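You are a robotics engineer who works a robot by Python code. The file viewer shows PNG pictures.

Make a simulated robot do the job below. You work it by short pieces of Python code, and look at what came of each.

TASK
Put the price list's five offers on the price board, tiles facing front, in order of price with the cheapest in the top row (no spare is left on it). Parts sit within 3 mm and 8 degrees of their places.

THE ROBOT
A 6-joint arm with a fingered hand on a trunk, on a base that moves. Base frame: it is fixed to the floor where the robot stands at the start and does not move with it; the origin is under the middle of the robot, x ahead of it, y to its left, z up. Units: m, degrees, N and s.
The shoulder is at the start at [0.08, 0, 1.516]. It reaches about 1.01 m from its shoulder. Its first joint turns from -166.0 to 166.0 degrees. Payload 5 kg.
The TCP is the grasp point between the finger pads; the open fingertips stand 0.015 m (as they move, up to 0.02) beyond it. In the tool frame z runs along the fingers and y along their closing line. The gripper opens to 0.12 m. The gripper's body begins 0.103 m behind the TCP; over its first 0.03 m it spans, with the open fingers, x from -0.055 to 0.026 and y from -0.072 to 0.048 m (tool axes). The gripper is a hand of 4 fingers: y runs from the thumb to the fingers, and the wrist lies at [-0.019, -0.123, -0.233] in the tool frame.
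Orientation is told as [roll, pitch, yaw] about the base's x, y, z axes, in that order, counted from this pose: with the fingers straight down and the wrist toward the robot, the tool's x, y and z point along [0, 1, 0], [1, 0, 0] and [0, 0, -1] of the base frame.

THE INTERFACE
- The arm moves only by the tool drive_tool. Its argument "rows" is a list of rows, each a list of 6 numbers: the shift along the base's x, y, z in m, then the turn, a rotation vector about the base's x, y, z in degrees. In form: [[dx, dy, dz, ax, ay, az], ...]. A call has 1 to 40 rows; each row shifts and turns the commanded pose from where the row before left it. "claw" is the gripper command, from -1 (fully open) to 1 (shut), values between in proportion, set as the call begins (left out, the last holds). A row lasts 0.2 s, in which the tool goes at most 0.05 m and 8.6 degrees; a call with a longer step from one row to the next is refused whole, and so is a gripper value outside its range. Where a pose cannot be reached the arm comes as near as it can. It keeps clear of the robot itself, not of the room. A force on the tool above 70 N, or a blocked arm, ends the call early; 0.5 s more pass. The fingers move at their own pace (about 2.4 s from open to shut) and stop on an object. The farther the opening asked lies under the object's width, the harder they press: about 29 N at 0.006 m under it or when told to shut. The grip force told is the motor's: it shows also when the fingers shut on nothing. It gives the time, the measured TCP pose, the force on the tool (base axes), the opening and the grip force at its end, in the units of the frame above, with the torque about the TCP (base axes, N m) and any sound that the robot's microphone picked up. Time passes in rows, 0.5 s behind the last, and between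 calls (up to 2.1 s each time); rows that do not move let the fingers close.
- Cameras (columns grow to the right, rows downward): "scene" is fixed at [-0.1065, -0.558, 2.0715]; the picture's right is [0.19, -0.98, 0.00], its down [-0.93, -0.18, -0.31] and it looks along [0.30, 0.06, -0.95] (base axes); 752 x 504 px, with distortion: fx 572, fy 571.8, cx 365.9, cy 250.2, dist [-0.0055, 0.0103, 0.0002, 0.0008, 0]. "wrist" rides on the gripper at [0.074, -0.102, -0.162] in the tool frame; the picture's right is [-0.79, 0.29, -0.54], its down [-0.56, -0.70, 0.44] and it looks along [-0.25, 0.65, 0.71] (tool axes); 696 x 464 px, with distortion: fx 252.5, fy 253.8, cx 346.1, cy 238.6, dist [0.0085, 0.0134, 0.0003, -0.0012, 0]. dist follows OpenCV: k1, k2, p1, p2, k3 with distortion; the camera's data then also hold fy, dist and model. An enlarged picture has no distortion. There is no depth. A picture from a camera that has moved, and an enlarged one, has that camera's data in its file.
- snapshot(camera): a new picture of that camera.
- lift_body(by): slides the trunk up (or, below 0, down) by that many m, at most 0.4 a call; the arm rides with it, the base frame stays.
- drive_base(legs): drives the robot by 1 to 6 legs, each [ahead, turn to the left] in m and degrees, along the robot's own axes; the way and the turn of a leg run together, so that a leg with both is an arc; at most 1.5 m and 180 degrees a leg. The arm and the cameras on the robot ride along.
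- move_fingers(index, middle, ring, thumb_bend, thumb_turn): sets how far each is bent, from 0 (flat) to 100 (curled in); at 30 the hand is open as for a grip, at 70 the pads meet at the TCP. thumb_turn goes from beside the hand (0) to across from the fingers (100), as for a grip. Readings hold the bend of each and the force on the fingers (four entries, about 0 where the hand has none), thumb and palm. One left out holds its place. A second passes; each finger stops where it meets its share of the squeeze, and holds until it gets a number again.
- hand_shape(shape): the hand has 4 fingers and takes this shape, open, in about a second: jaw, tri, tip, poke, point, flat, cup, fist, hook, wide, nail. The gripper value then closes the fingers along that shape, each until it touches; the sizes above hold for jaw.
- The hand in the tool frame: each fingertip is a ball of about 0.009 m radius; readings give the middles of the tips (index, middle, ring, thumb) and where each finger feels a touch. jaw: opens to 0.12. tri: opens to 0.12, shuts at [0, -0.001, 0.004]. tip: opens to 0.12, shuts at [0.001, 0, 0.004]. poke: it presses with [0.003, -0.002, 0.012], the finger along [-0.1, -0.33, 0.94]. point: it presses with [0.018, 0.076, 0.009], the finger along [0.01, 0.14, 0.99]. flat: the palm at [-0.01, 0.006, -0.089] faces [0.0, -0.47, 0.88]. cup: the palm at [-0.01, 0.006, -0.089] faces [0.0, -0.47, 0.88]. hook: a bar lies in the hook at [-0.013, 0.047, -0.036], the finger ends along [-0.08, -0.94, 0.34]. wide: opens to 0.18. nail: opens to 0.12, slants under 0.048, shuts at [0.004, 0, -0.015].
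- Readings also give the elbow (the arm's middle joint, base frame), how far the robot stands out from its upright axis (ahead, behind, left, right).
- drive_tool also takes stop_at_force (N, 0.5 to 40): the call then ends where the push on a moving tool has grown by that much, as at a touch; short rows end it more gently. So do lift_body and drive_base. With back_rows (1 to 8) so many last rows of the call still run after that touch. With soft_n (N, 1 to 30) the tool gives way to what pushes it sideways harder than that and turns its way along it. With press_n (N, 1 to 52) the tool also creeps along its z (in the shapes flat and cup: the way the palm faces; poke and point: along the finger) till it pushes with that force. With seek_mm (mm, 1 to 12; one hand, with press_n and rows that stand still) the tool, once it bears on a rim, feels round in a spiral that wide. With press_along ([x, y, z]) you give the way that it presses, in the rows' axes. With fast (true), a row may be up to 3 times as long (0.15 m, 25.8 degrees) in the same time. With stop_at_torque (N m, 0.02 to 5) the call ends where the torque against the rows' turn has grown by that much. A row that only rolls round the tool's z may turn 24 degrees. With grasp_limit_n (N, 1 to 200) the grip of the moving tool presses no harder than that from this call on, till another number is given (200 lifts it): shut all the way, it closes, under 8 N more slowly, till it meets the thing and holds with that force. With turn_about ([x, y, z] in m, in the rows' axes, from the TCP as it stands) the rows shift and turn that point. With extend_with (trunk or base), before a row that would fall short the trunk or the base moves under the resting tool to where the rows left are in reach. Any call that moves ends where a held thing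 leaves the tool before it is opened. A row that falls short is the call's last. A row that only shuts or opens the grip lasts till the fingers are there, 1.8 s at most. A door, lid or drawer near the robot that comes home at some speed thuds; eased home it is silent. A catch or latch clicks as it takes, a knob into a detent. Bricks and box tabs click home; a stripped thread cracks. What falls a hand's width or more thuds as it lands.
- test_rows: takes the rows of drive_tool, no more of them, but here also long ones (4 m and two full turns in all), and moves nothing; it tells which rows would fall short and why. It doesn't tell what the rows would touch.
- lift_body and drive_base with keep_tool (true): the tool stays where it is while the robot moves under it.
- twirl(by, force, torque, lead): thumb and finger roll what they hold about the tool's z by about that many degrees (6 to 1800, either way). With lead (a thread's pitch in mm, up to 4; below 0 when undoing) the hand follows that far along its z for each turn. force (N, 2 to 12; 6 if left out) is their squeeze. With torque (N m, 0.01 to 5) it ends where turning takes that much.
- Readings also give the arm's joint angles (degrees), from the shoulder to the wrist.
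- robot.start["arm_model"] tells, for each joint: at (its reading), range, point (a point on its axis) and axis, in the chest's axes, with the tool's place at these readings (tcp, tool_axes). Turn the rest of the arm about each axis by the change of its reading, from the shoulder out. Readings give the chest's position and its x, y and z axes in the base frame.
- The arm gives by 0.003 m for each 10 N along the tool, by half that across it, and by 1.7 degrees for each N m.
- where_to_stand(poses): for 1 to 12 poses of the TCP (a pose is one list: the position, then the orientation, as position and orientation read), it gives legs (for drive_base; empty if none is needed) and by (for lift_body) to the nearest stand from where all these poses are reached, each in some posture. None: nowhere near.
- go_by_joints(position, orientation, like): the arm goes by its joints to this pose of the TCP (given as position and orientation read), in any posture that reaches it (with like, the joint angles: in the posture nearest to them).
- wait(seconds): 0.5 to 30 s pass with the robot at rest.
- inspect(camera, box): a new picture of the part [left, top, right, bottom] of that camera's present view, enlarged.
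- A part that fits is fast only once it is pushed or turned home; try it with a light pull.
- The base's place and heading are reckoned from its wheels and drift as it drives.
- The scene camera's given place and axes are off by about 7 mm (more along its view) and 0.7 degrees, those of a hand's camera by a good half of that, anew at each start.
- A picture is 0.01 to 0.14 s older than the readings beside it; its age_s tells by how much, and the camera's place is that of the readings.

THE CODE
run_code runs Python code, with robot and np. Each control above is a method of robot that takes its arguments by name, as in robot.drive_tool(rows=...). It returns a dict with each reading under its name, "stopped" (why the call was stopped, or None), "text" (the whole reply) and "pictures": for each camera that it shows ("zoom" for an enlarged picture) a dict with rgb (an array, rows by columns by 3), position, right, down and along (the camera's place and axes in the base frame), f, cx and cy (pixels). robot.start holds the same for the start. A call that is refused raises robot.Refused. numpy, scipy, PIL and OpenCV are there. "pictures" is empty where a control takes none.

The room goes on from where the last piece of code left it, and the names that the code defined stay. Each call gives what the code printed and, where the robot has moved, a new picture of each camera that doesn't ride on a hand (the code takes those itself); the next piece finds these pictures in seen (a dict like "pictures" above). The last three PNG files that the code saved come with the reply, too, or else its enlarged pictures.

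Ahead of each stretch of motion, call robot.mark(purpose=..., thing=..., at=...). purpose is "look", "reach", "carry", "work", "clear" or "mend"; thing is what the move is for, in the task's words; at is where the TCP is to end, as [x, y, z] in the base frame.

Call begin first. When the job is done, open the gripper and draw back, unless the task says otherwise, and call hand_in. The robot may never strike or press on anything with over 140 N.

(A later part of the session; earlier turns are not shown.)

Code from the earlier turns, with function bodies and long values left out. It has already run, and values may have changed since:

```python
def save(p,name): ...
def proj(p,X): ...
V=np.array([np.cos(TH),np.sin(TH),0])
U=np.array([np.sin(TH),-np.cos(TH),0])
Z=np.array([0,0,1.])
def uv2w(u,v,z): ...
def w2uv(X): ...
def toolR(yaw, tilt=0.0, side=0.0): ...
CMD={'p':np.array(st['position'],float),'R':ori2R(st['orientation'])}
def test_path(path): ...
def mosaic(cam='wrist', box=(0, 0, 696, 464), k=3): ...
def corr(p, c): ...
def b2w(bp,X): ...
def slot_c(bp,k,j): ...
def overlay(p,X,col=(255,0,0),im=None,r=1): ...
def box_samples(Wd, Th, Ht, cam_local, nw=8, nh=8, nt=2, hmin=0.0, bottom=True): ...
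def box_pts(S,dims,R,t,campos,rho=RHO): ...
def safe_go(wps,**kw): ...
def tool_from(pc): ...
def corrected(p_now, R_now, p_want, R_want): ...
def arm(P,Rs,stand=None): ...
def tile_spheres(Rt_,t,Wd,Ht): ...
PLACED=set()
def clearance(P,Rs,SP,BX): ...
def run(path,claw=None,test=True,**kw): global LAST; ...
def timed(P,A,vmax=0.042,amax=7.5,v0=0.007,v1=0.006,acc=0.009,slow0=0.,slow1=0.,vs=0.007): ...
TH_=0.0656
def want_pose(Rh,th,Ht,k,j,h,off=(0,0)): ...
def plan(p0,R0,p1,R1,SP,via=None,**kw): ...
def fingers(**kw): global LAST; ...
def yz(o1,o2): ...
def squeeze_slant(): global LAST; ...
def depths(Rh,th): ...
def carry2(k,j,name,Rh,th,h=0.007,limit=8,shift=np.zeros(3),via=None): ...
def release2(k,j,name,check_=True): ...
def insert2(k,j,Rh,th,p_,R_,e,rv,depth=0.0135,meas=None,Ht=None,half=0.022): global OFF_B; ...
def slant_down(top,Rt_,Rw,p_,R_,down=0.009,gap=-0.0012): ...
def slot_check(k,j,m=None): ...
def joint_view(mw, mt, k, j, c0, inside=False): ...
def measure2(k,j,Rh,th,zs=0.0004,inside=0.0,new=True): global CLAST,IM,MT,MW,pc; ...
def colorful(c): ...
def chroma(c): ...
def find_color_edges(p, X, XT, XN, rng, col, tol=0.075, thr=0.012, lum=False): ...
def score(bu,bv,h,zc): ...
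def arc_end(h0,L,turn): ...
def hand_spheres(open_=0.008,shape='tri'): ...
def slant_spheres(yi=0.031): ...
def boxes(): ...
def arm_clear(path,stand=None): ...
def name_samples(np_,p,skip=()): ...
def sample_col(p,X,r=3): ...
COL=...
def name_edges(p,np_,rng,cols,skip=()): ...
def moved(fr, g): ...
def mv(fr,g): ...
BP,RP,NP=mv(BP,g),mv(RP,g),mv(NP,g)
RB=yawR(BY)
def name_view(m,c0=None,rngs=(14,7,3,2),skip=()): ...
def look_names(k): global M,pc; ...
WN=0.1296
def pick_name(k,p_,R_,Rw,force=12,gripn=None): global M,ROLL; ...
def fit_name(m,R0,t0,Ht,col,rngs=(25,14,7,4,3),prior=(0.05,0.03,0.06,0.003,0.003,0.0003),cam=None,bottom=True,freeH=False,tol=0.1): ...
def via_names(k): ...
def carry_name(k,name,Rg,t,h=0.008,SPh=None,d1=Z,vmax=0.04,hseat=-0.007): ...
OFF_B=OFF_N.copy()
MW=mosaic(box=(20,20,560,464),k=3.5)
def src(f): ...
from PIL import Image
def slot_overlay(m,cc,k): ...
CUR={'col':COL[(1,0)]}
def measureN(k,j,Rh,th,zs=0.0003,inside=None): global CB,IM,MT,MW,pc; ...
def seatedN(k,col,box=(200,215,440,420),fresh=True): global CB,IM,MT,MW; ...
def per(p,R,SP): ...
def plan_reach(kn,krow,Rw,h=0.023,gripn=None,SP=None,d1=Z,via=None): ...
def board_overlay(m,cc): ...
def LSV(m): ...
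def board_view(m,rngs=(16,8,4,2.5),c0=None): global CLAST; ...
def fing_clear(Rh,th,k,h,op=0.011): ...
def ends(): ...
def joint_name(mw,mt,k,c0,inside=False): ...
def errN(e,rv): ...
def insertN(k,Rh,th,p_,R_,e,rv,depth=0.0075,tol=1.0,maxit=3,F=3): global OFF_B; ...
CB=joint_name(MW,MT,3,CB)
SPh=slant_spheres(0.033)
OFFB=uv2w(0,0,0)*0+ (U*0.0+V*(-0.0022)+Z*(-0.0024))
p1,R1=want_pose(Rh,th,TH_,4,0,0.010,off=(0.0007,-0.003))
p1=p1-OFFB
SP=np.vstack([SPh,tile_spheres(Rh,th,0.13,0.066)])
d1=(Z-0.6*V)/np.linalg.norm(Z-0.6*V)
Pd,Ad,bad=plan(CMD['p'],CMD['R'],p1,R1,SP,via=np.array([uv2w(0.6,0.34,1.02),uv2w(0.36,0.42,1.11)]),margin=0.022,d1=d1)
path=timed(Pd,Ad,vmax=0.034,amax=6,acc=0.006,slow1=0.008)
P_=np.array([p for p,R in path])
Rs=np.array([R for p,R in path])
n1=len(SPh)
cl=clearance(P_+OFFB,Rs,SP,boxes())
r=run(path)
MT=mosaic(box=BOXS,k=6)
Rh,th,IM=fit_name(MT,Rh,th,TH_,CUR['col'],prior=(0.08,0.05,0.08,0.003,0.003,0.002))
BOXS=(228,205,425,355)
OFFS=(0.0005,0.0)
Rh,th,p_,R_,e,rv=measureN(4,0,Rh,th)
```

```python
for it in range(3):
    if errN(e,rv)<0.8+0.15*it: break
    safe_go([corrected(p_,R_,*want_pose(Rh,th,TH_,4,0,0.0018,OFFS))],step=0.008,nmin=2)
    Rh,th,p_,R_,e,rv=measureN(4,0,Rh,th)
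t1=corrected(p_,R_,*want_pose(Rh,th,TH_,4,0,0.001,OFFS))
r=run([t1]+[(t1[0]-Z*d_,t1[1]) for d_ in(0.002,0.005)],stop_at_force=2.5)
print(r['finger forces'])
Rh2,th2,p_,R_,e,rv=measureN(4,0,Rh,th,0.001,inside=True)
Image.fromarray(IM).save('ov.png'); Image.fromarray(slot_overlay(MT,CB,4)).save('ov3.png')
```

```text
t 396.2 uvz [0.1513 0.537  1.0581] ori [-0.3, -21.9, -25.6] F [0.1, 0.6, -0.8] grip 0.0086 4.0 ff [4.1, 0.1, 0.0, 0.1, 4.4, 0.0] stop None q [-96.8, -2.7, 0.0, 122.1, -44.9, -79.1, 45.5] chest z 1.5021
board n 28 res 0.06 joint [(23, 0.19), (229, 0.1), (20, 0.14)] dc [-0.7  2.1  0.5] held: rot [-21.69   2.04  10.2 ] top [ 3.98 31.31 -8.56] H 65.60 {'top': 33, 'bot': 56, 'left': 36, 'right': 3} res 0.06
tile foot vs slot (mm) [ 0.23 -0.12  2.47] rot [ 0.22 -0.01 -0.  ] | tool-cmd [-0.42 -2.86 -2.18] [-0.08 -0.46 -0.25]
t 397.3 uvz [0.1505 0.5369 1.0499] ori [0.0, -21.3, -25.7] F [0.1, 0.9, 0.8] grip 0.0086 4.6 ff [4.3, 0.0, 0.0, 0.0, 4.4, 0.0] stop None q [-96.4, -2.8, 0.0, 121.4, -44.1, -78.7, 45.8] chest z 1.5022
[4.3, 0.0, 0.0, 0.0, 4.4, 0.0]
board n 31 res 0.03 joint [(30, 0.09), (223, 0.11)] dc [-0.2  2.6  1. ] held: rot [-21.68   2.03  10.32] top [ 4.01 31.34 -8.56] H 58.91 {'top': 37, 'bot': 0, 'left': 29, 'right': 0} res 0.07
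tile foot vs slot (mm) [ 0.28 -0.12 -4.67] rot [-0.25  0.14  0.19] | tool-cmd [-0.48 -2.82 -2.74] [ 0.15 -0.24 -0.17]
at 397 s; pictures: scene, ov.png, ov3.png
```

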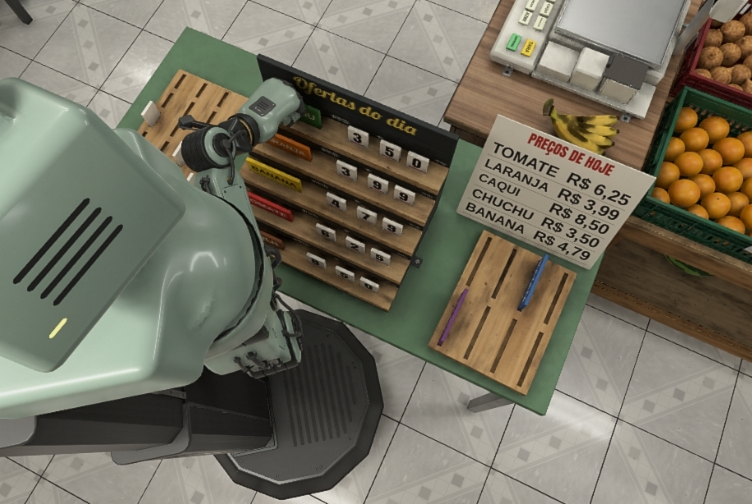

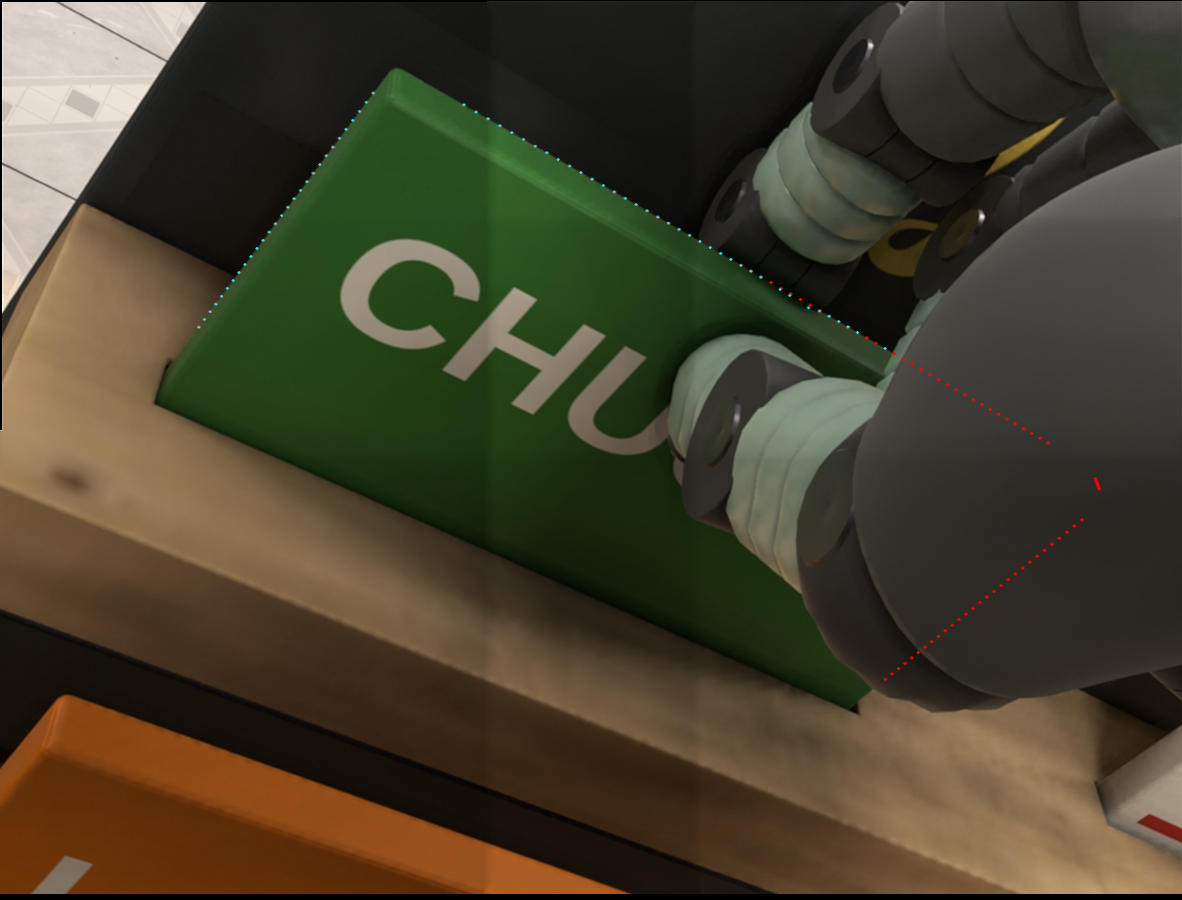

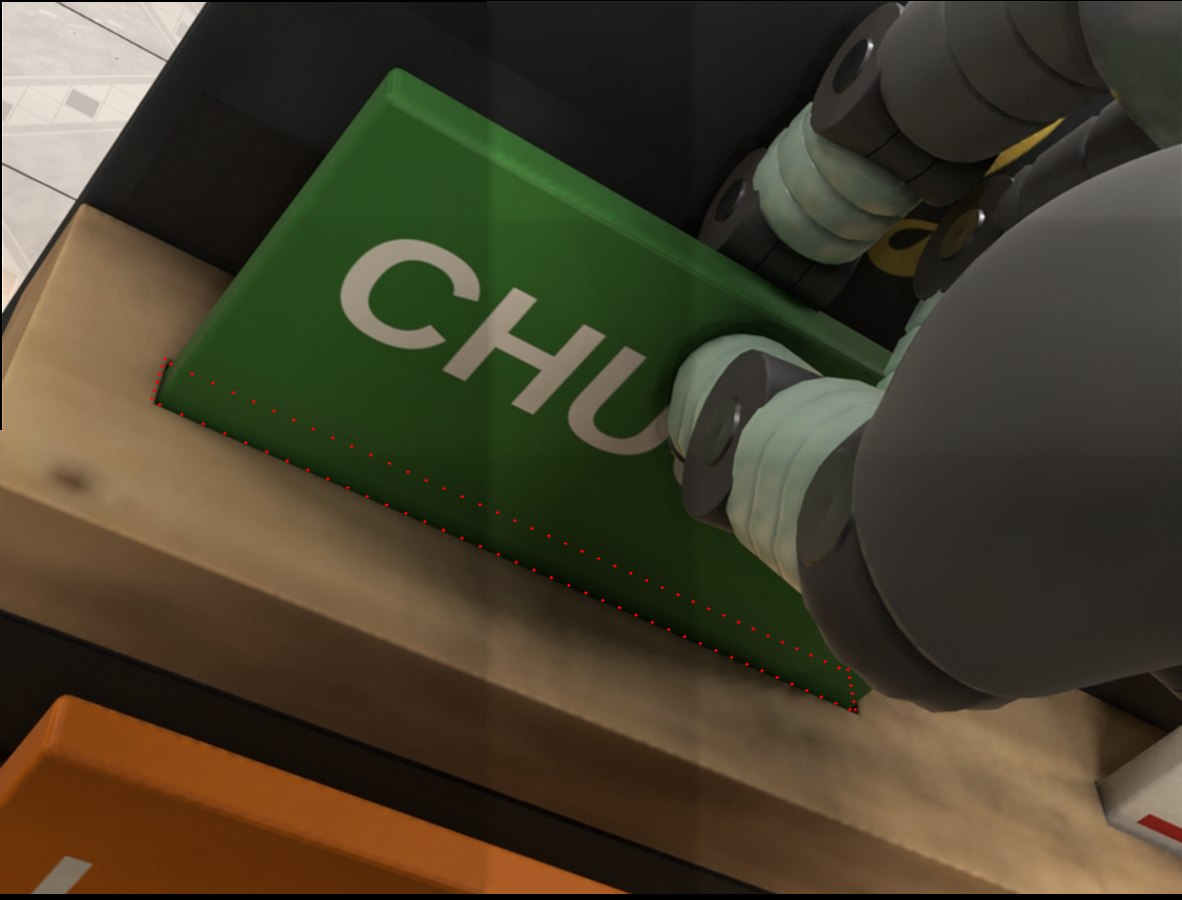

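```python
p0=CMD['p']; dz=0.0145+e[2]
r=run([(p0-Z*dz*s,CMD['R']) for s in(0.25,0.65,1.0)],stop_at_force=3); print(r['finger forces'],r.get('touch'),r['bend'])
Rh3,th3,p_,R_,e,rv=measureN(4,0,Rh2,th2,0.001,inside=True); depths(Rh3,th3)
c_=clearance(p_[None],R_[None],SPh,boxes())[0]; print((np.sort(c_)[:8]*1000).round(1),np.argsort(c_)[:8])
Image.fromarray(IM).save('ov.png')
```

```text
t 398.4 uvz [0.152  0.5355 1.0397] ori [0.0, -21.4, -25.7] F [0.0, -0.1, -1.1] grip 0.0086 4.3 ff [4.3, 0.1, 0.0, 0.1, 4.5, 0.0] stop None q [-96.4, -3.4, 0.0, 120.2, -44.4, -77.5, 47.1] chest z 1.5022
[4.3, 0.1, 0.0, 0.1, 4.5, 0.0] [[0.0082, 0.0282, 0.0006], None, None, [0.0061, 0.0202, -0.0043]] [52.0, 86.0, 100.0, 79.0, 100.0]
board n 38 res 0.03 joint [(38, 0.04), (230, 0.09)] dc [-1.9  0.8  0.9] held: rot [-21.69   2.01  10.26] top [ 4.01 31.32 -8.56] H 48.48 {'top': 37, 'bot': 0, 'left': 29, 'right': 0} res 0.06
tile foot vs slot (mm) [ -0.71  -0.46 -15.13] rot [-0.46  0.07  0.02] | tool-cmd [-1.58 -2.94 -3.27] [ 0.14 -0.04 -0.28]
index, thumb in tile frame [[-1.7, 11.0, -16.3], [-0.8, -11.1, -10.7]]
[ 6.9  7.2  7.5  7.7  8.1  9.2 10.3 18. ] [3 2 1 0 4 5 6 7]
at 398 s; pictures: scene, ov.png
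```

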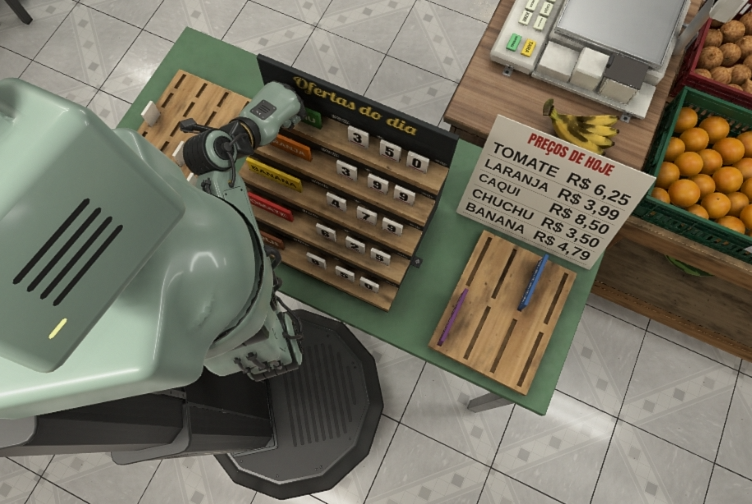

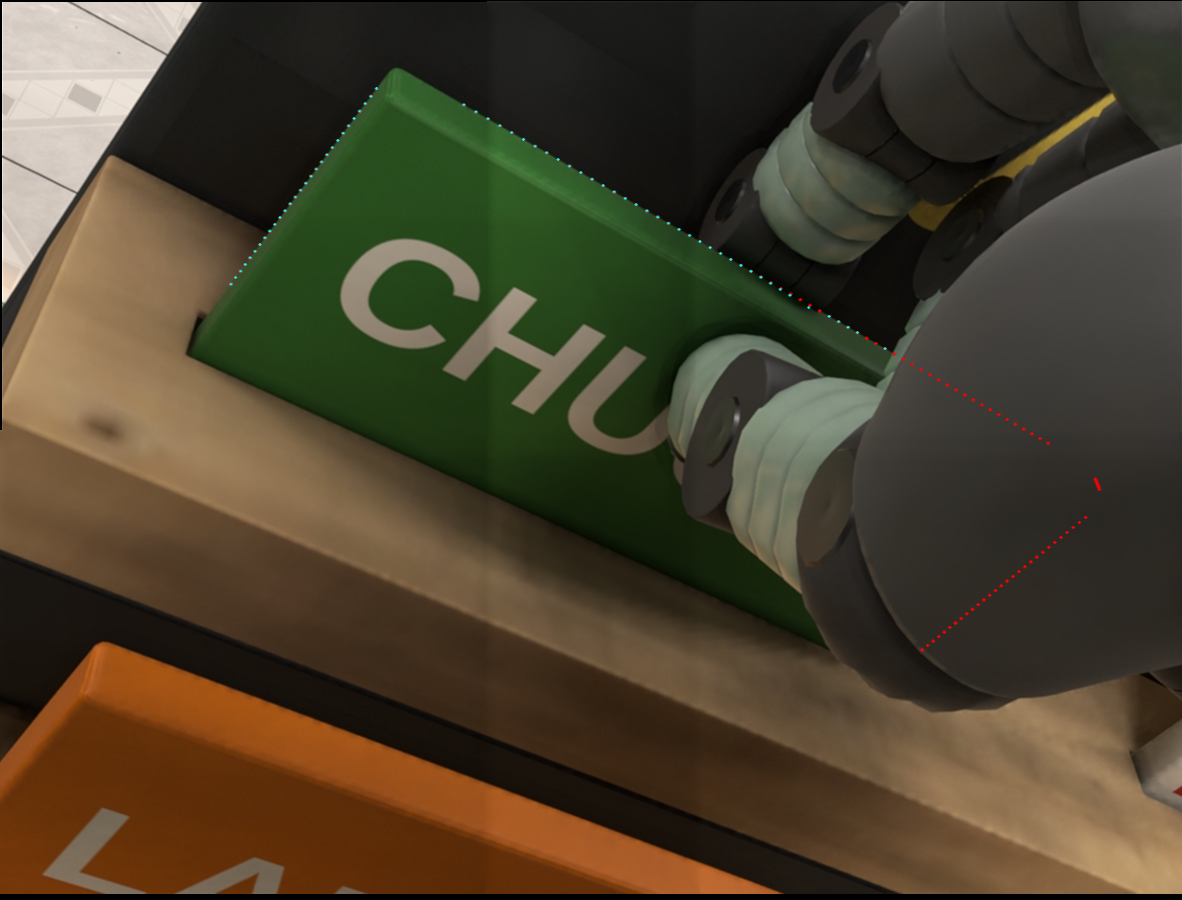

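```python
robot.mark(purpose='clear',thing='CHUCHU name tile',at=[float(x) for x in CMD['p']+Z*0.045-V*0.014])
r=fingers(index=52,thumb_bend=73); PLACED.add((4,0))
d,rv=seatedN(4,COL[(2,0)],box=(215,190,440,380)); Image.fromarray(IM).save('ov.png')
p_,R_=tool_from(corr(MW,CB)); depths(R_.T@RB,R_.T@(b2w(BP,slot_c(BP,4,0)+d)-p_))
```

```text
t 399.5 bend [52.0, 86.0, 100.0, 75.0, 100.0] tips [[0.0086, 0.0352, 0.0053], [-0.0115, -0.0174, -0.0353], [-0.0328, -0.0111, -0.0738], [0.0036, 0.0005, -0.0002]] ff [0.0, 0.0, 0.0, 0.1, 0.1, 0.1] touch None F [-0.4, -0.4, 0.0] grip 0.0221 0.0 fingers None
board n 39 res 0.04 joint [(39, 0.05), (230, 0.1)] dc [-1.6  0.7  1. ] held: rot [-142.89  108.81   -0.59] top [ 504.48 -287.93 1053.97] H 47.00 {'top': 42, 'bot': 0, 'left': 29, 'right': 0} res 0.10
seated name: top vs slot (mm) [-0.38  0.21 49.19] rot [0.55 0.06 0.08]
index, thumb in tile frame [[-0.5, 12.6, -12.2], [-1.7, -22.1, -19.6]]
at 400 s; pictures: scene, ov.png
```

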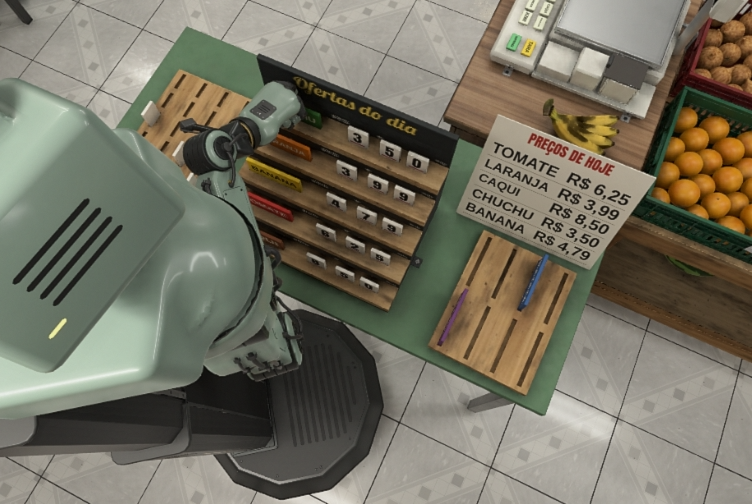

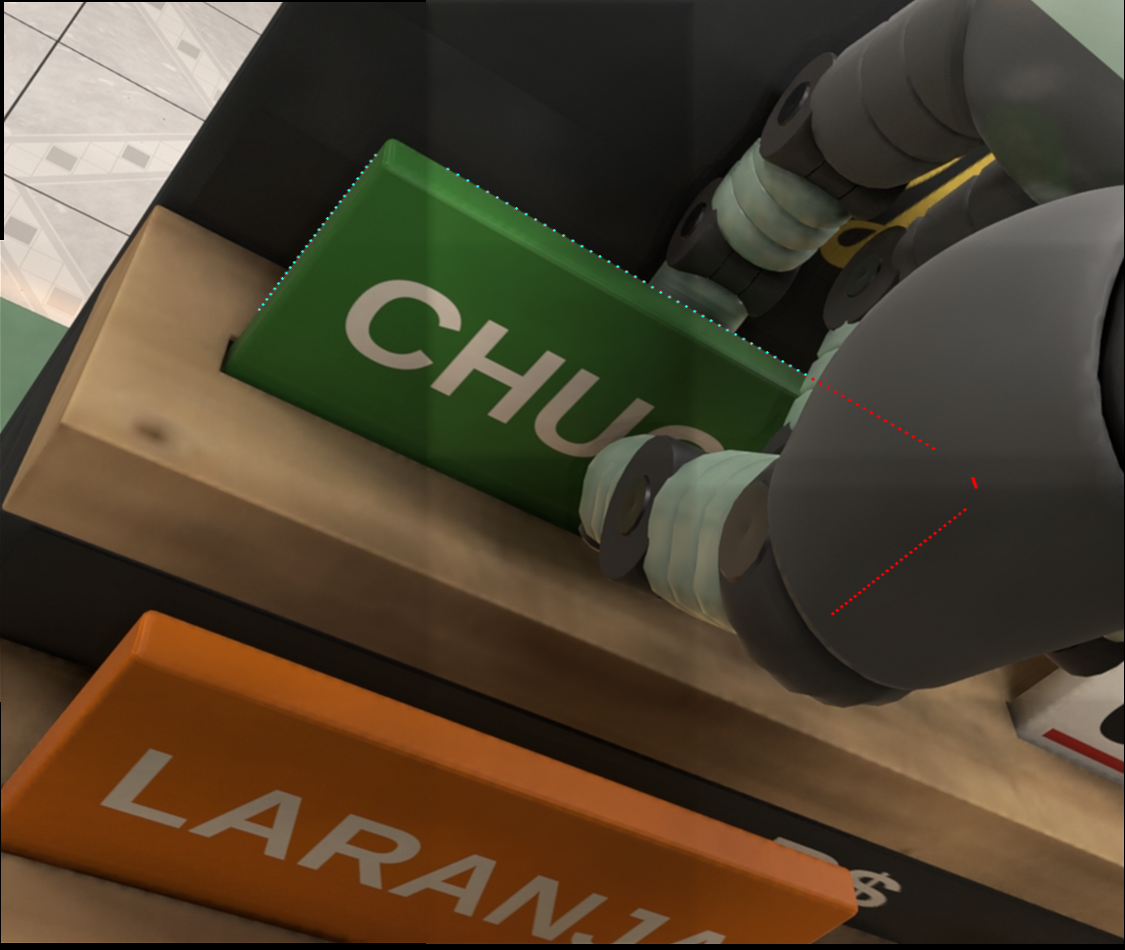

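```python
p,R=CMD['p'],CMD['R']; Vb=RB[:,1]
path1=[(p+Z*a-Vb*b,R) for a,b in((0.004,-0.0004),(0.012,-0.0006),(0.022,-0.0005),(0.032,0.003),(0.043,0.012),(0.053,0.026),(0.060,0.038))]
pf=uv2w(0.25,0.43,1.17)
pa=path1[-1][0]
ts=np.array([0.04,0.15,0.32,0.52,0.72,0.88,0.97,1.0]); c1=pa+(Z*0.5-Vb)*0.035
path2=[((1-t_)**2*pa+2*t_*(1-t_)*c1+t_**2*pf,R) for t_ in ts]
allp=path1+path2
P_=np.array([q for q,_ in allp]); Rs=np.array([q for _,q in allp]); a=arm(P_,Rs)
print({k:np.round(v,0).tolist() for k,v in a.items() if k in('J1','J2','J4','J6')})
c1_=clearance(P_+OFFB,Rs,slant_spheres(0.036),boxes()).min(1); c2_=clearance(P_+OFFB,Rs,hand_spheres(0.12),boxes()).min(1)
print((c1_*1000).round(0)); print((c2_*1000).round(0)); print(test_path(allp)['text'][:200])
```

```text
{'J1': [-96.0, -96.0, -96.0, -97.0, -98.0, -100.0, -101.0, -101.0, -102.0, -103.0, -103.0, -102.0, -99.0, -97.0, -96.0], 'J2': [-3.0, -3.0, -2.0, -2.0, -2.0, -3.0, -3.0, -3.0, -4.0, -5.0, -7.0, -9.0, -11.0, -12.0, -12.0], 'J4': [121.0, 122.0, 123.0, 124.0, 127.0, 129.0, 131.0, 131.0, 133.0, 136.0, 140.0, 146.0, 151.0, 154.0, 155.0], 'J6': [78.0, 79.0, 80.0, 82.0, 84.0, 86.0, 88.0, 88.0, 90.0, 91.0, 93.0, 94.0, 95.0, 96.0, 96.0]}
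[ -2.  -2.   2.   7.  16.  29.  40.  42.  50.  63.  79.  95. 109. 118. 121.]
[-16. -16. -16. -14. -13.   1.  13.  16.  24.  36.  53.  72.  88.  98. 102.]
would fall short: row 13, 14, 15 (row 13: joint 3 at its end (1 is at the shoulder); short by 0.025 m and 0.0 degrees; no clear posture reaches the last pose from here; it does with the base -0.2 m ah
at 400 s; pictures: scene
```

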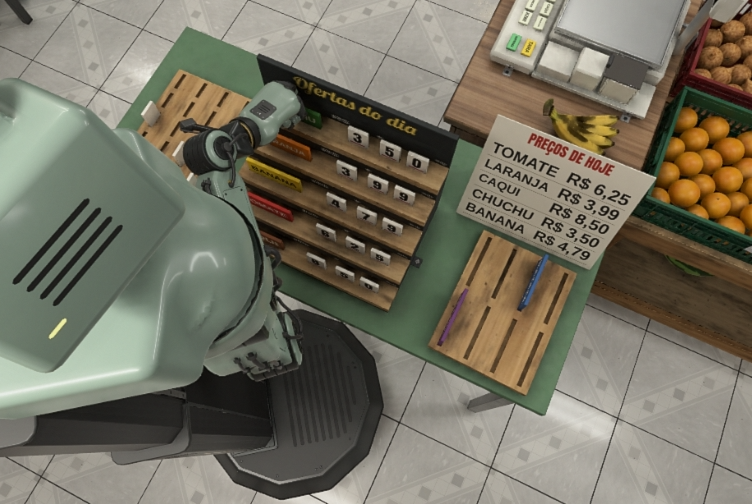

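```python
res=[]
for u in (0.04,0.08,0.12,0.16,0.3,0.4,0.5,0.6):
  for v in (0.38,0.42,0.46):
    for z in (1.12,1.15,1.18):
      for yaw,tilt in ((-25.7,21.4),(-25.7,10),(-50,21),(-70,15)):
        Rf=toolR(yaw,tilt); q=uv2w(u,v,z); a=arm(q[None],Rf[None])
        if a['J4'][0]<140 and abs(a['J1'][0])<114 and a['J6'][0]<108 and (a['J2'][0]>-12 or abs(a['J1'][0])>64):
            res.append((clearance(q[None],Rf[None],hand_spheres(0.12),boxes()).min(),np.linalg.norm(q-p),u,v,z,yaw,tilt,a['J1'][0],a['J2'][0],a['J4'][0],a['J6'][0]))
res=np.array(res); res=res[res[:,0]>0.08]; print(res[np.argsort(res[:,1])][:25].round(3))
```

```text
[[   0.089    0.164    0.12     0.46     1.18   -25.7     21.4   -110.517    5.391  138.402  103.264]
 [   0.11     0.461    0.6      0.46     1.12   -25.7     21.4     -1.875   -4.977  136.976   82.8  ]
 [   0.108    0.461    0.6      0.46     1.12   -25.7     10.      -6.483    2.797  136.063   97.325]
 [   0.118    0.467    0.6      0.46     1.15   -25.7     21.4     -1.875   -1.71   139.96    87.963]
 [   0.113    0.467    0.6      0.46     1.15   -25.7     10.      -6.483    6.466  138.459  102.761]
 [   0.13     0.469    0.6      0.42     1.12   -25.7     10.      -0.533   -0.43   139.893   99.69 ]]
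at 400 s; pictures: none, as the robot has not moved
```

```python
pf=uv2w(0.125,0.46,1.175)
path1=[(p+Z*a-Vb*b,R) for a,b in((0.004,-0.0004),(0.012,-0.0006),(0.022,-0.0005),(0.032,0.003),(0.044,0.012),(0.057,0.026),(0.068,0.038),(0.075,0.045))]
pa=path1[-1][0]; c1=pa+(Z-Vb*0.9)*0.022
path2=[((1-t_)**2*pa+2*t_*(1-t_)*c1+t_**2*pf,R) for t_ in (0.06,0.2,0.38,0.56,0.73,0.87,0.96,1.0)]
allp=path1+path2
P_=np.array([q for q,_ in allp]); Rs=np.array([q for _,q in allp])
print((clearance(P_+OFFB,Rs,hand_spheres(0.12),boxes()).min(1)*1000).round(0)); t=test_path(allp)['text'].split('\n')[0]; print(t); assert 'every row' in t
robot.mark(purpose='clear',thing='CHUCHU name tile and price board',at=[float(x) for x in pf])
r=run(path1,stop_at_force=8); assert not r['stopped']
r=run(path2,claw=-1); print(r['bend'],r['shape'],r['finger forces'])
MF=mosaic(box=(0,0,696,464),k=3); Image.fromarray(MF['rgb']).resize((1566,1044)).save('mw.png')
SC=robot.inspect(camera='scene',box=[200,40,500,320])['pictures']['zoom']; save(SC,'sc.png')
```

```text
[-16. -16. -16. -14. -13.   1.  13.  22.  25.  32.  43.  54.  65.  75.  82.  85.]
every row is in reach
t 403.7 uvz [0.1532 0.4908 1.1153] ori [0.0, -21.4, -25.7] F [0.1, -0.1, 0.5] grip 0.0218 0.0 ff [0.0, 0.0, 0.0, 0.1, 0.1, 0.0] stop None q [-101.9, -2.5, 0.0, 133.4, -46.9, -90.6, 40.2] chest z 1.5022
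t 405.8 uvz [0.1255 0.4608 1.1757] ori [0.0, -21.4, -25.7] F [0.0, 0.1, 0.4] grip 0.1128 0.1 ff [0.0, 0.0, 0.0, 0.0, 0.1, 0.0] stop None q [-109.8, 4.5, 0.0, 138.7, -53.3, -102.6, 34.2] chest z 1.5022
[31.0, 30.0, 95.0, 34.0, 98.0] tri [0.0, 0.0, 0.0, 0.0, 0.1, 0.0]
at 409 s; pictures: scene, mw.png, sc.png
```

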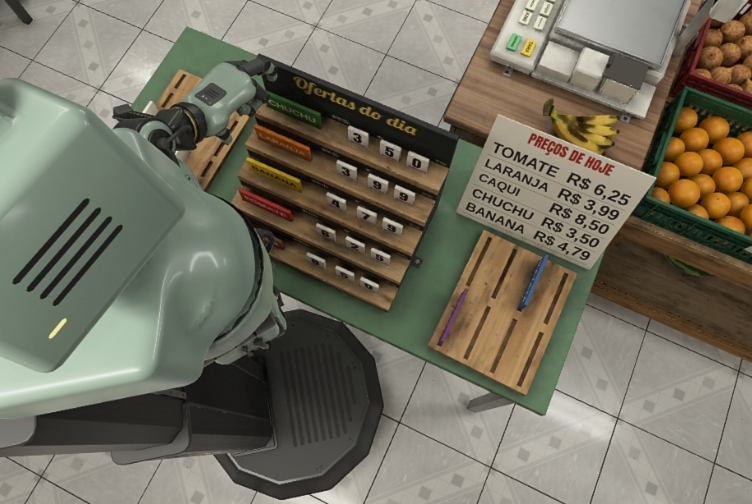

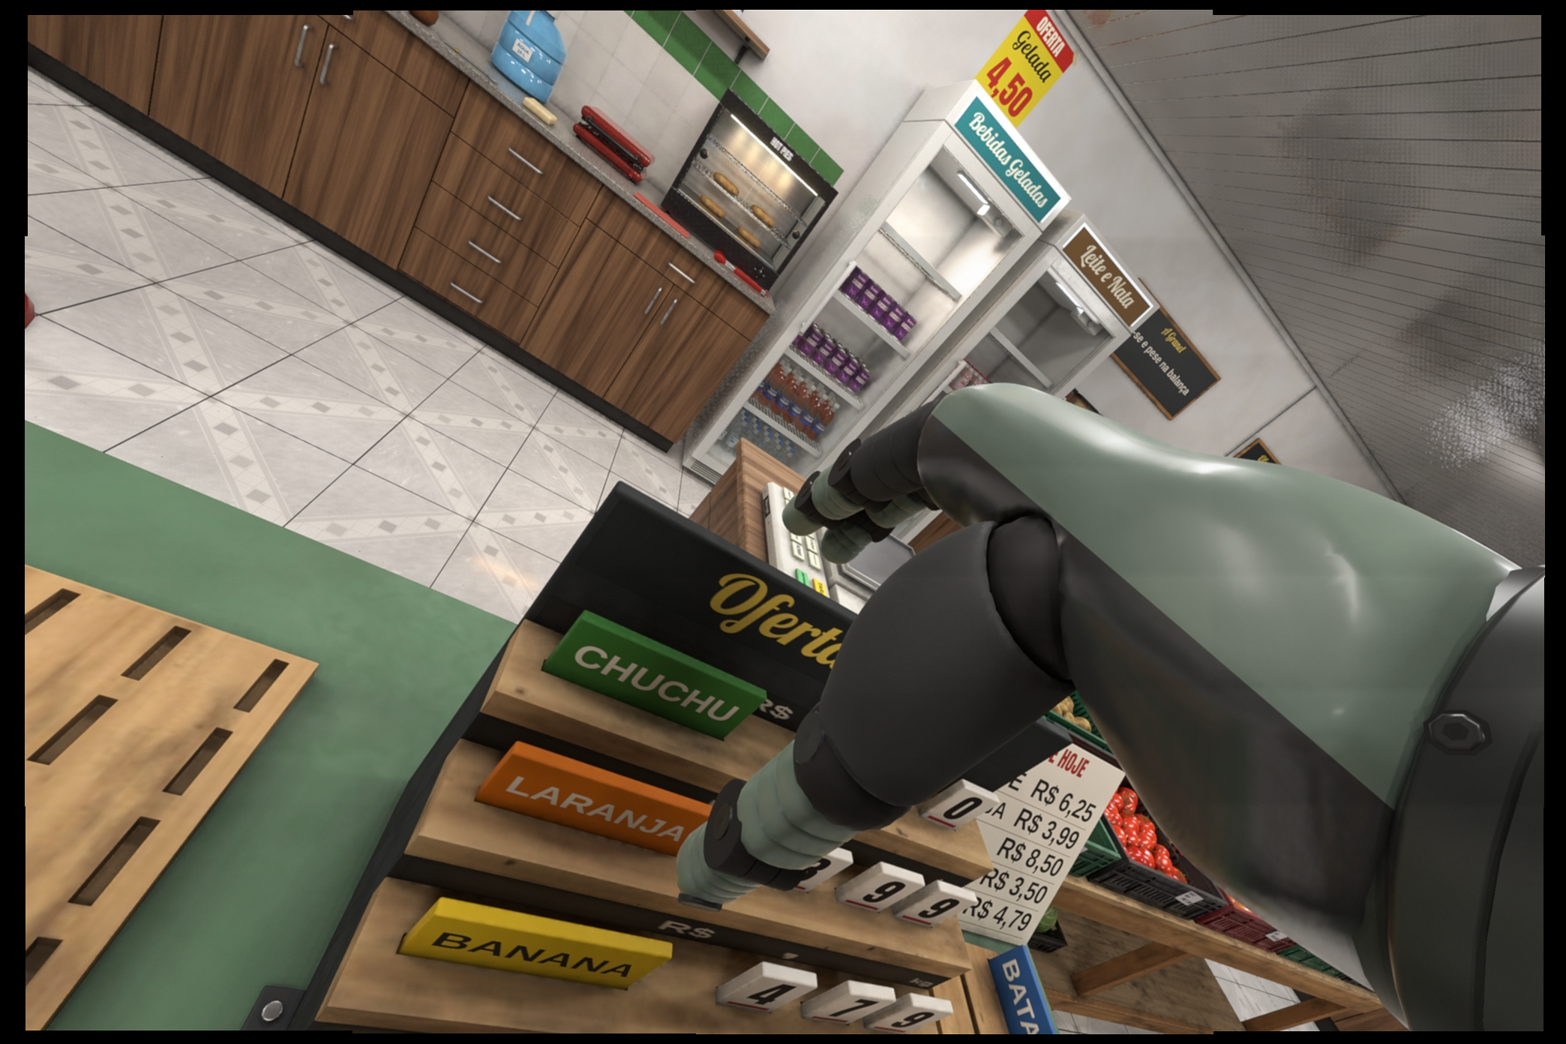

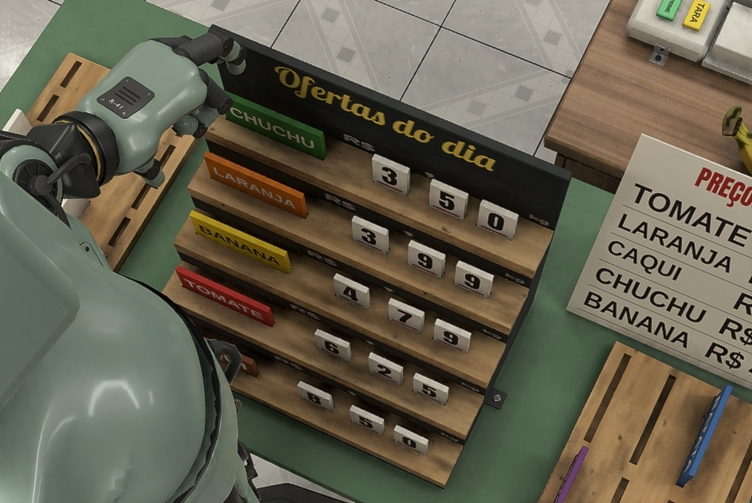

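```python
MW=mosaic(box=(20,20,560,464),k=3.5); MT=mosaic(box=(150,240,360,464),k=5)
for k_,cn in ((4,(2,0)),(3,(1,1)),(2,(3,1))):
    d,rv=seatedN(k_,COL[cn],fresh=False)
    if k_==4: Image.fromarray(IM).save('ov.png')
A=mosaic('scene',box=(225,75,465,320),k=5); Image.fromarray(A['rgb']).save('sc.png')
B=mosaic('scene',box=(420,100,670,405),k=3); Image.fromarray(B['rgb']).save('list.png')
```

```text
board n 36 res 0.06 joint [(35, 0.04), (191, 0.06)] dc [0.2 2.6 1.1] held: rot [-142.78  108.4    -0.69] top [ 504.56 -288.73 1054.56] H 47.00 {'top': 60, 'bot': 0, 'left': 29, 'right': 35} res 0.10
seated name: top vs slot (mm) [ 0.37  0.51 49.78] rot [ 0.85 -0.09 -0.09]
board n 36 res 0.06 joint [(35, 0.04), (191, 0.06)] dc [0.2 2.6 1.1] held: rot [ 140.19 -108.04   -0.72] top [ 458.12 -277.74  991.75] H 47.00 {'top': 60, 'bot': 0, 'left': 28, 'right': 28} res 0.13
seated name: top vs slot (mm) [ 2.19  8.78 36.8 ] rot [-2.67  1.45  0.74]
board n 36 res 0.06 joint [(35, 0.04), (191, 0.06)] dc [0.2 2.6 1.1] held: rot [-142.74  108.8    -0.18] top [ 396.3  -259.09  954.31] H 47.00 {'top': 60, 'bot': 0, 'left': 29, 'right': 35} res 0.06
seated name: top vs slot (mm) [ 0.75  0.19 49.19] rot [ 0.49 -0.23  0.13]
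at 417 s; pictures: ov.png, sc.png, list.png
```

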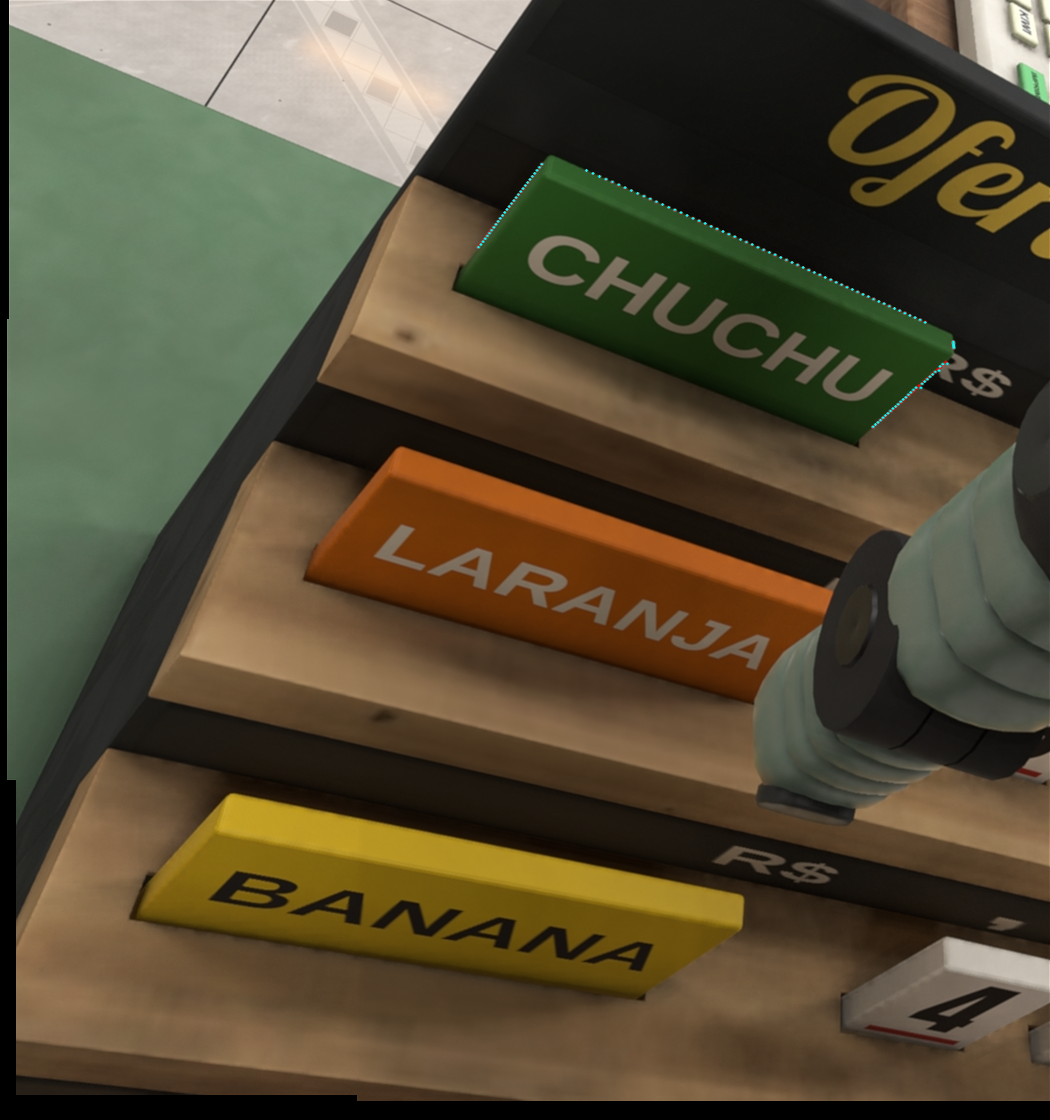

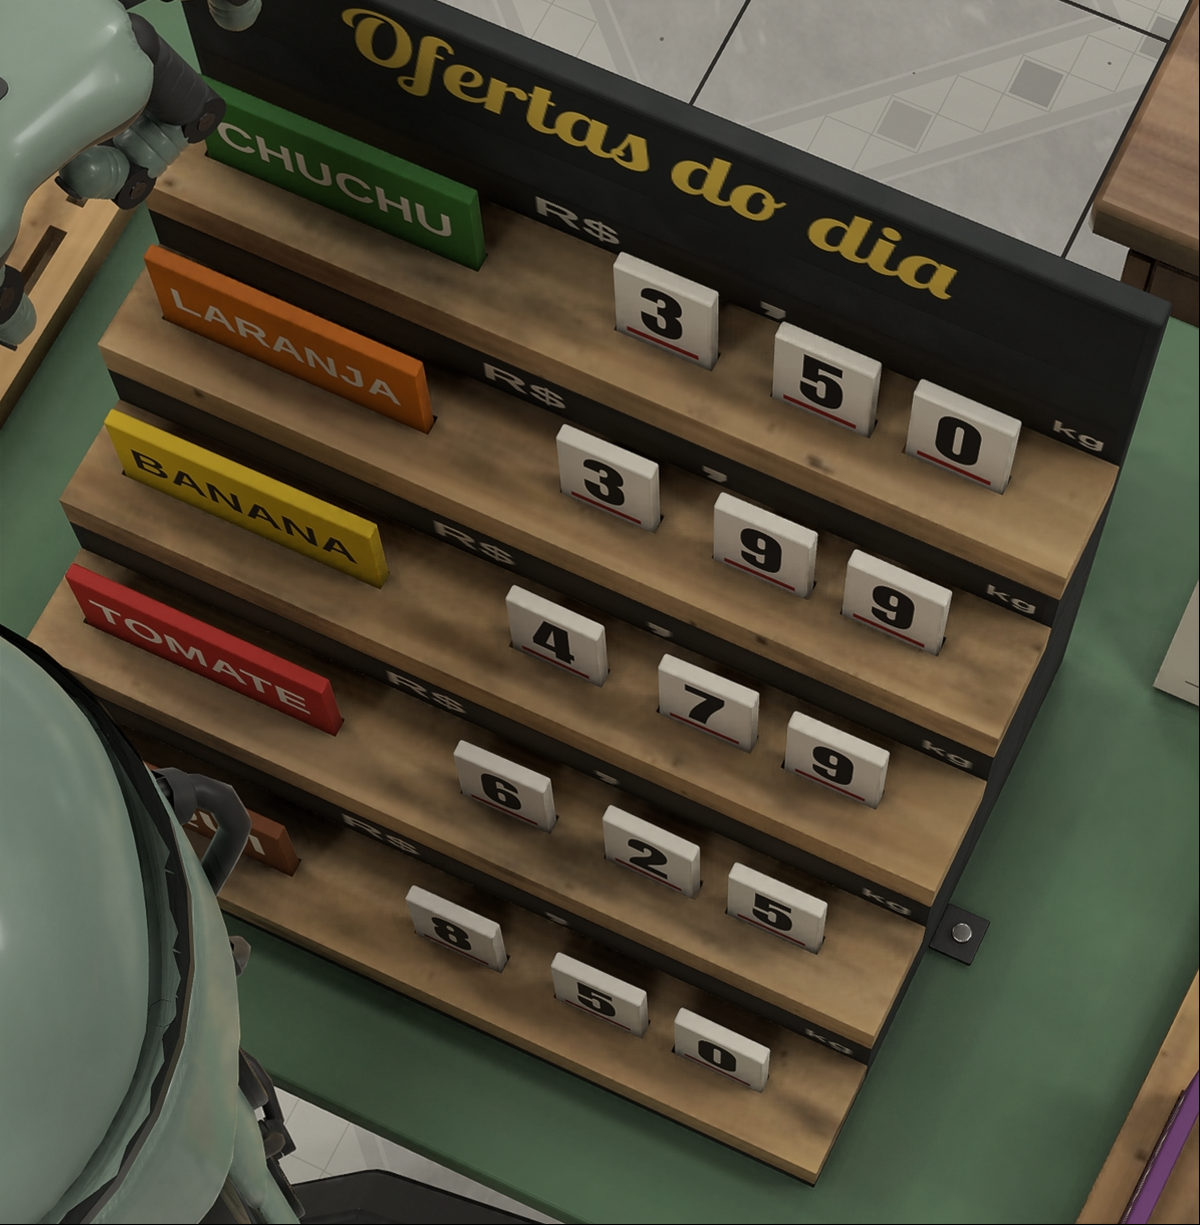

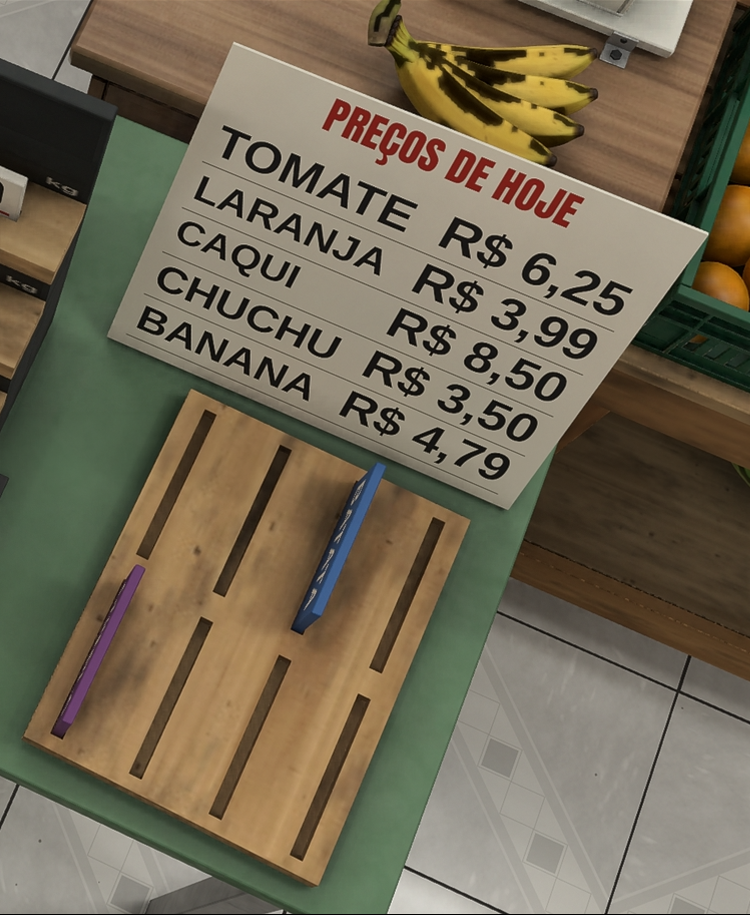

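```python
cam=corr(MT,CB); X=[]
for k_ in (4,3,2):
    t0=b2w(BP,slot_c(BP,k_,0)+[0,0,0.0496]); dims=(WN,0.0079,0.047)
    S_=box_samples(*dims,RB.T@(cam['position']-t0),nw=40,nh=16,nt=4,bottom=False); P3=box_pts(S_,dims,RB,t0,cam['position']); X.append(P3[0])
    g,m_,n_=find_color_edges(cam,*P3,4,COL[{4:(2,0),3:(1,1),2:(3,1)}[k_]],tol=0.1)
    dist=np.linalg.norm(P3[0]-cam['position'],axis=1); e_=((proj(cam,P3[0])-m_)*n_).sum(1)*dist/cam['f']*1000
    tp=g&(S_[:,3]==0)&(S_[:,0]<0.5); lf=g&(S_[:,3]!=0)&(S_[:,0]<0)
    print(k_,'top edge off (mm) median %.2f max %.2f n %d'%(np.median(e_[tp]),np.abs(e_[tp]).max(),tp.sum()),'left edge %.2f n %d'%(np.median(e_[lf]),lf.sum()))
Image.fromarray(overlay(cam,np.vstack(X))).save('ov.png')
```

```text
4 top edge off (mm) median -0.56 max 0.59 n 31 left edge 0.18 n 15
3 top edge off (mm) median -0.12 max 0.36 n 31 left edge -0.65 n 15
2 top edge off (mm) median 0.02 max 0.28 n 31 left edge 0.89 n 15
at 417 s; pictures: ov.png
```

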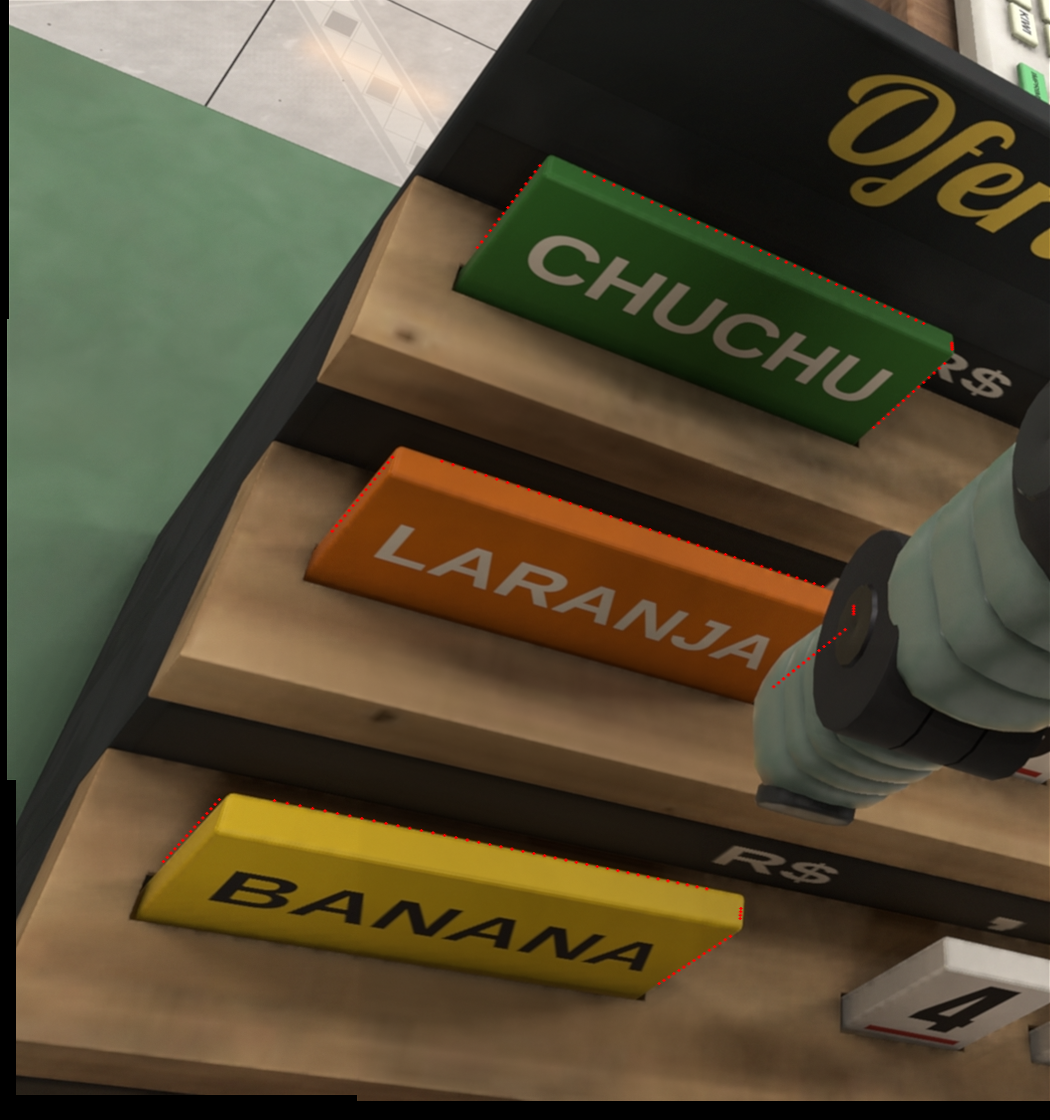

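Request:
hand_in()

```text
Handed in.
```

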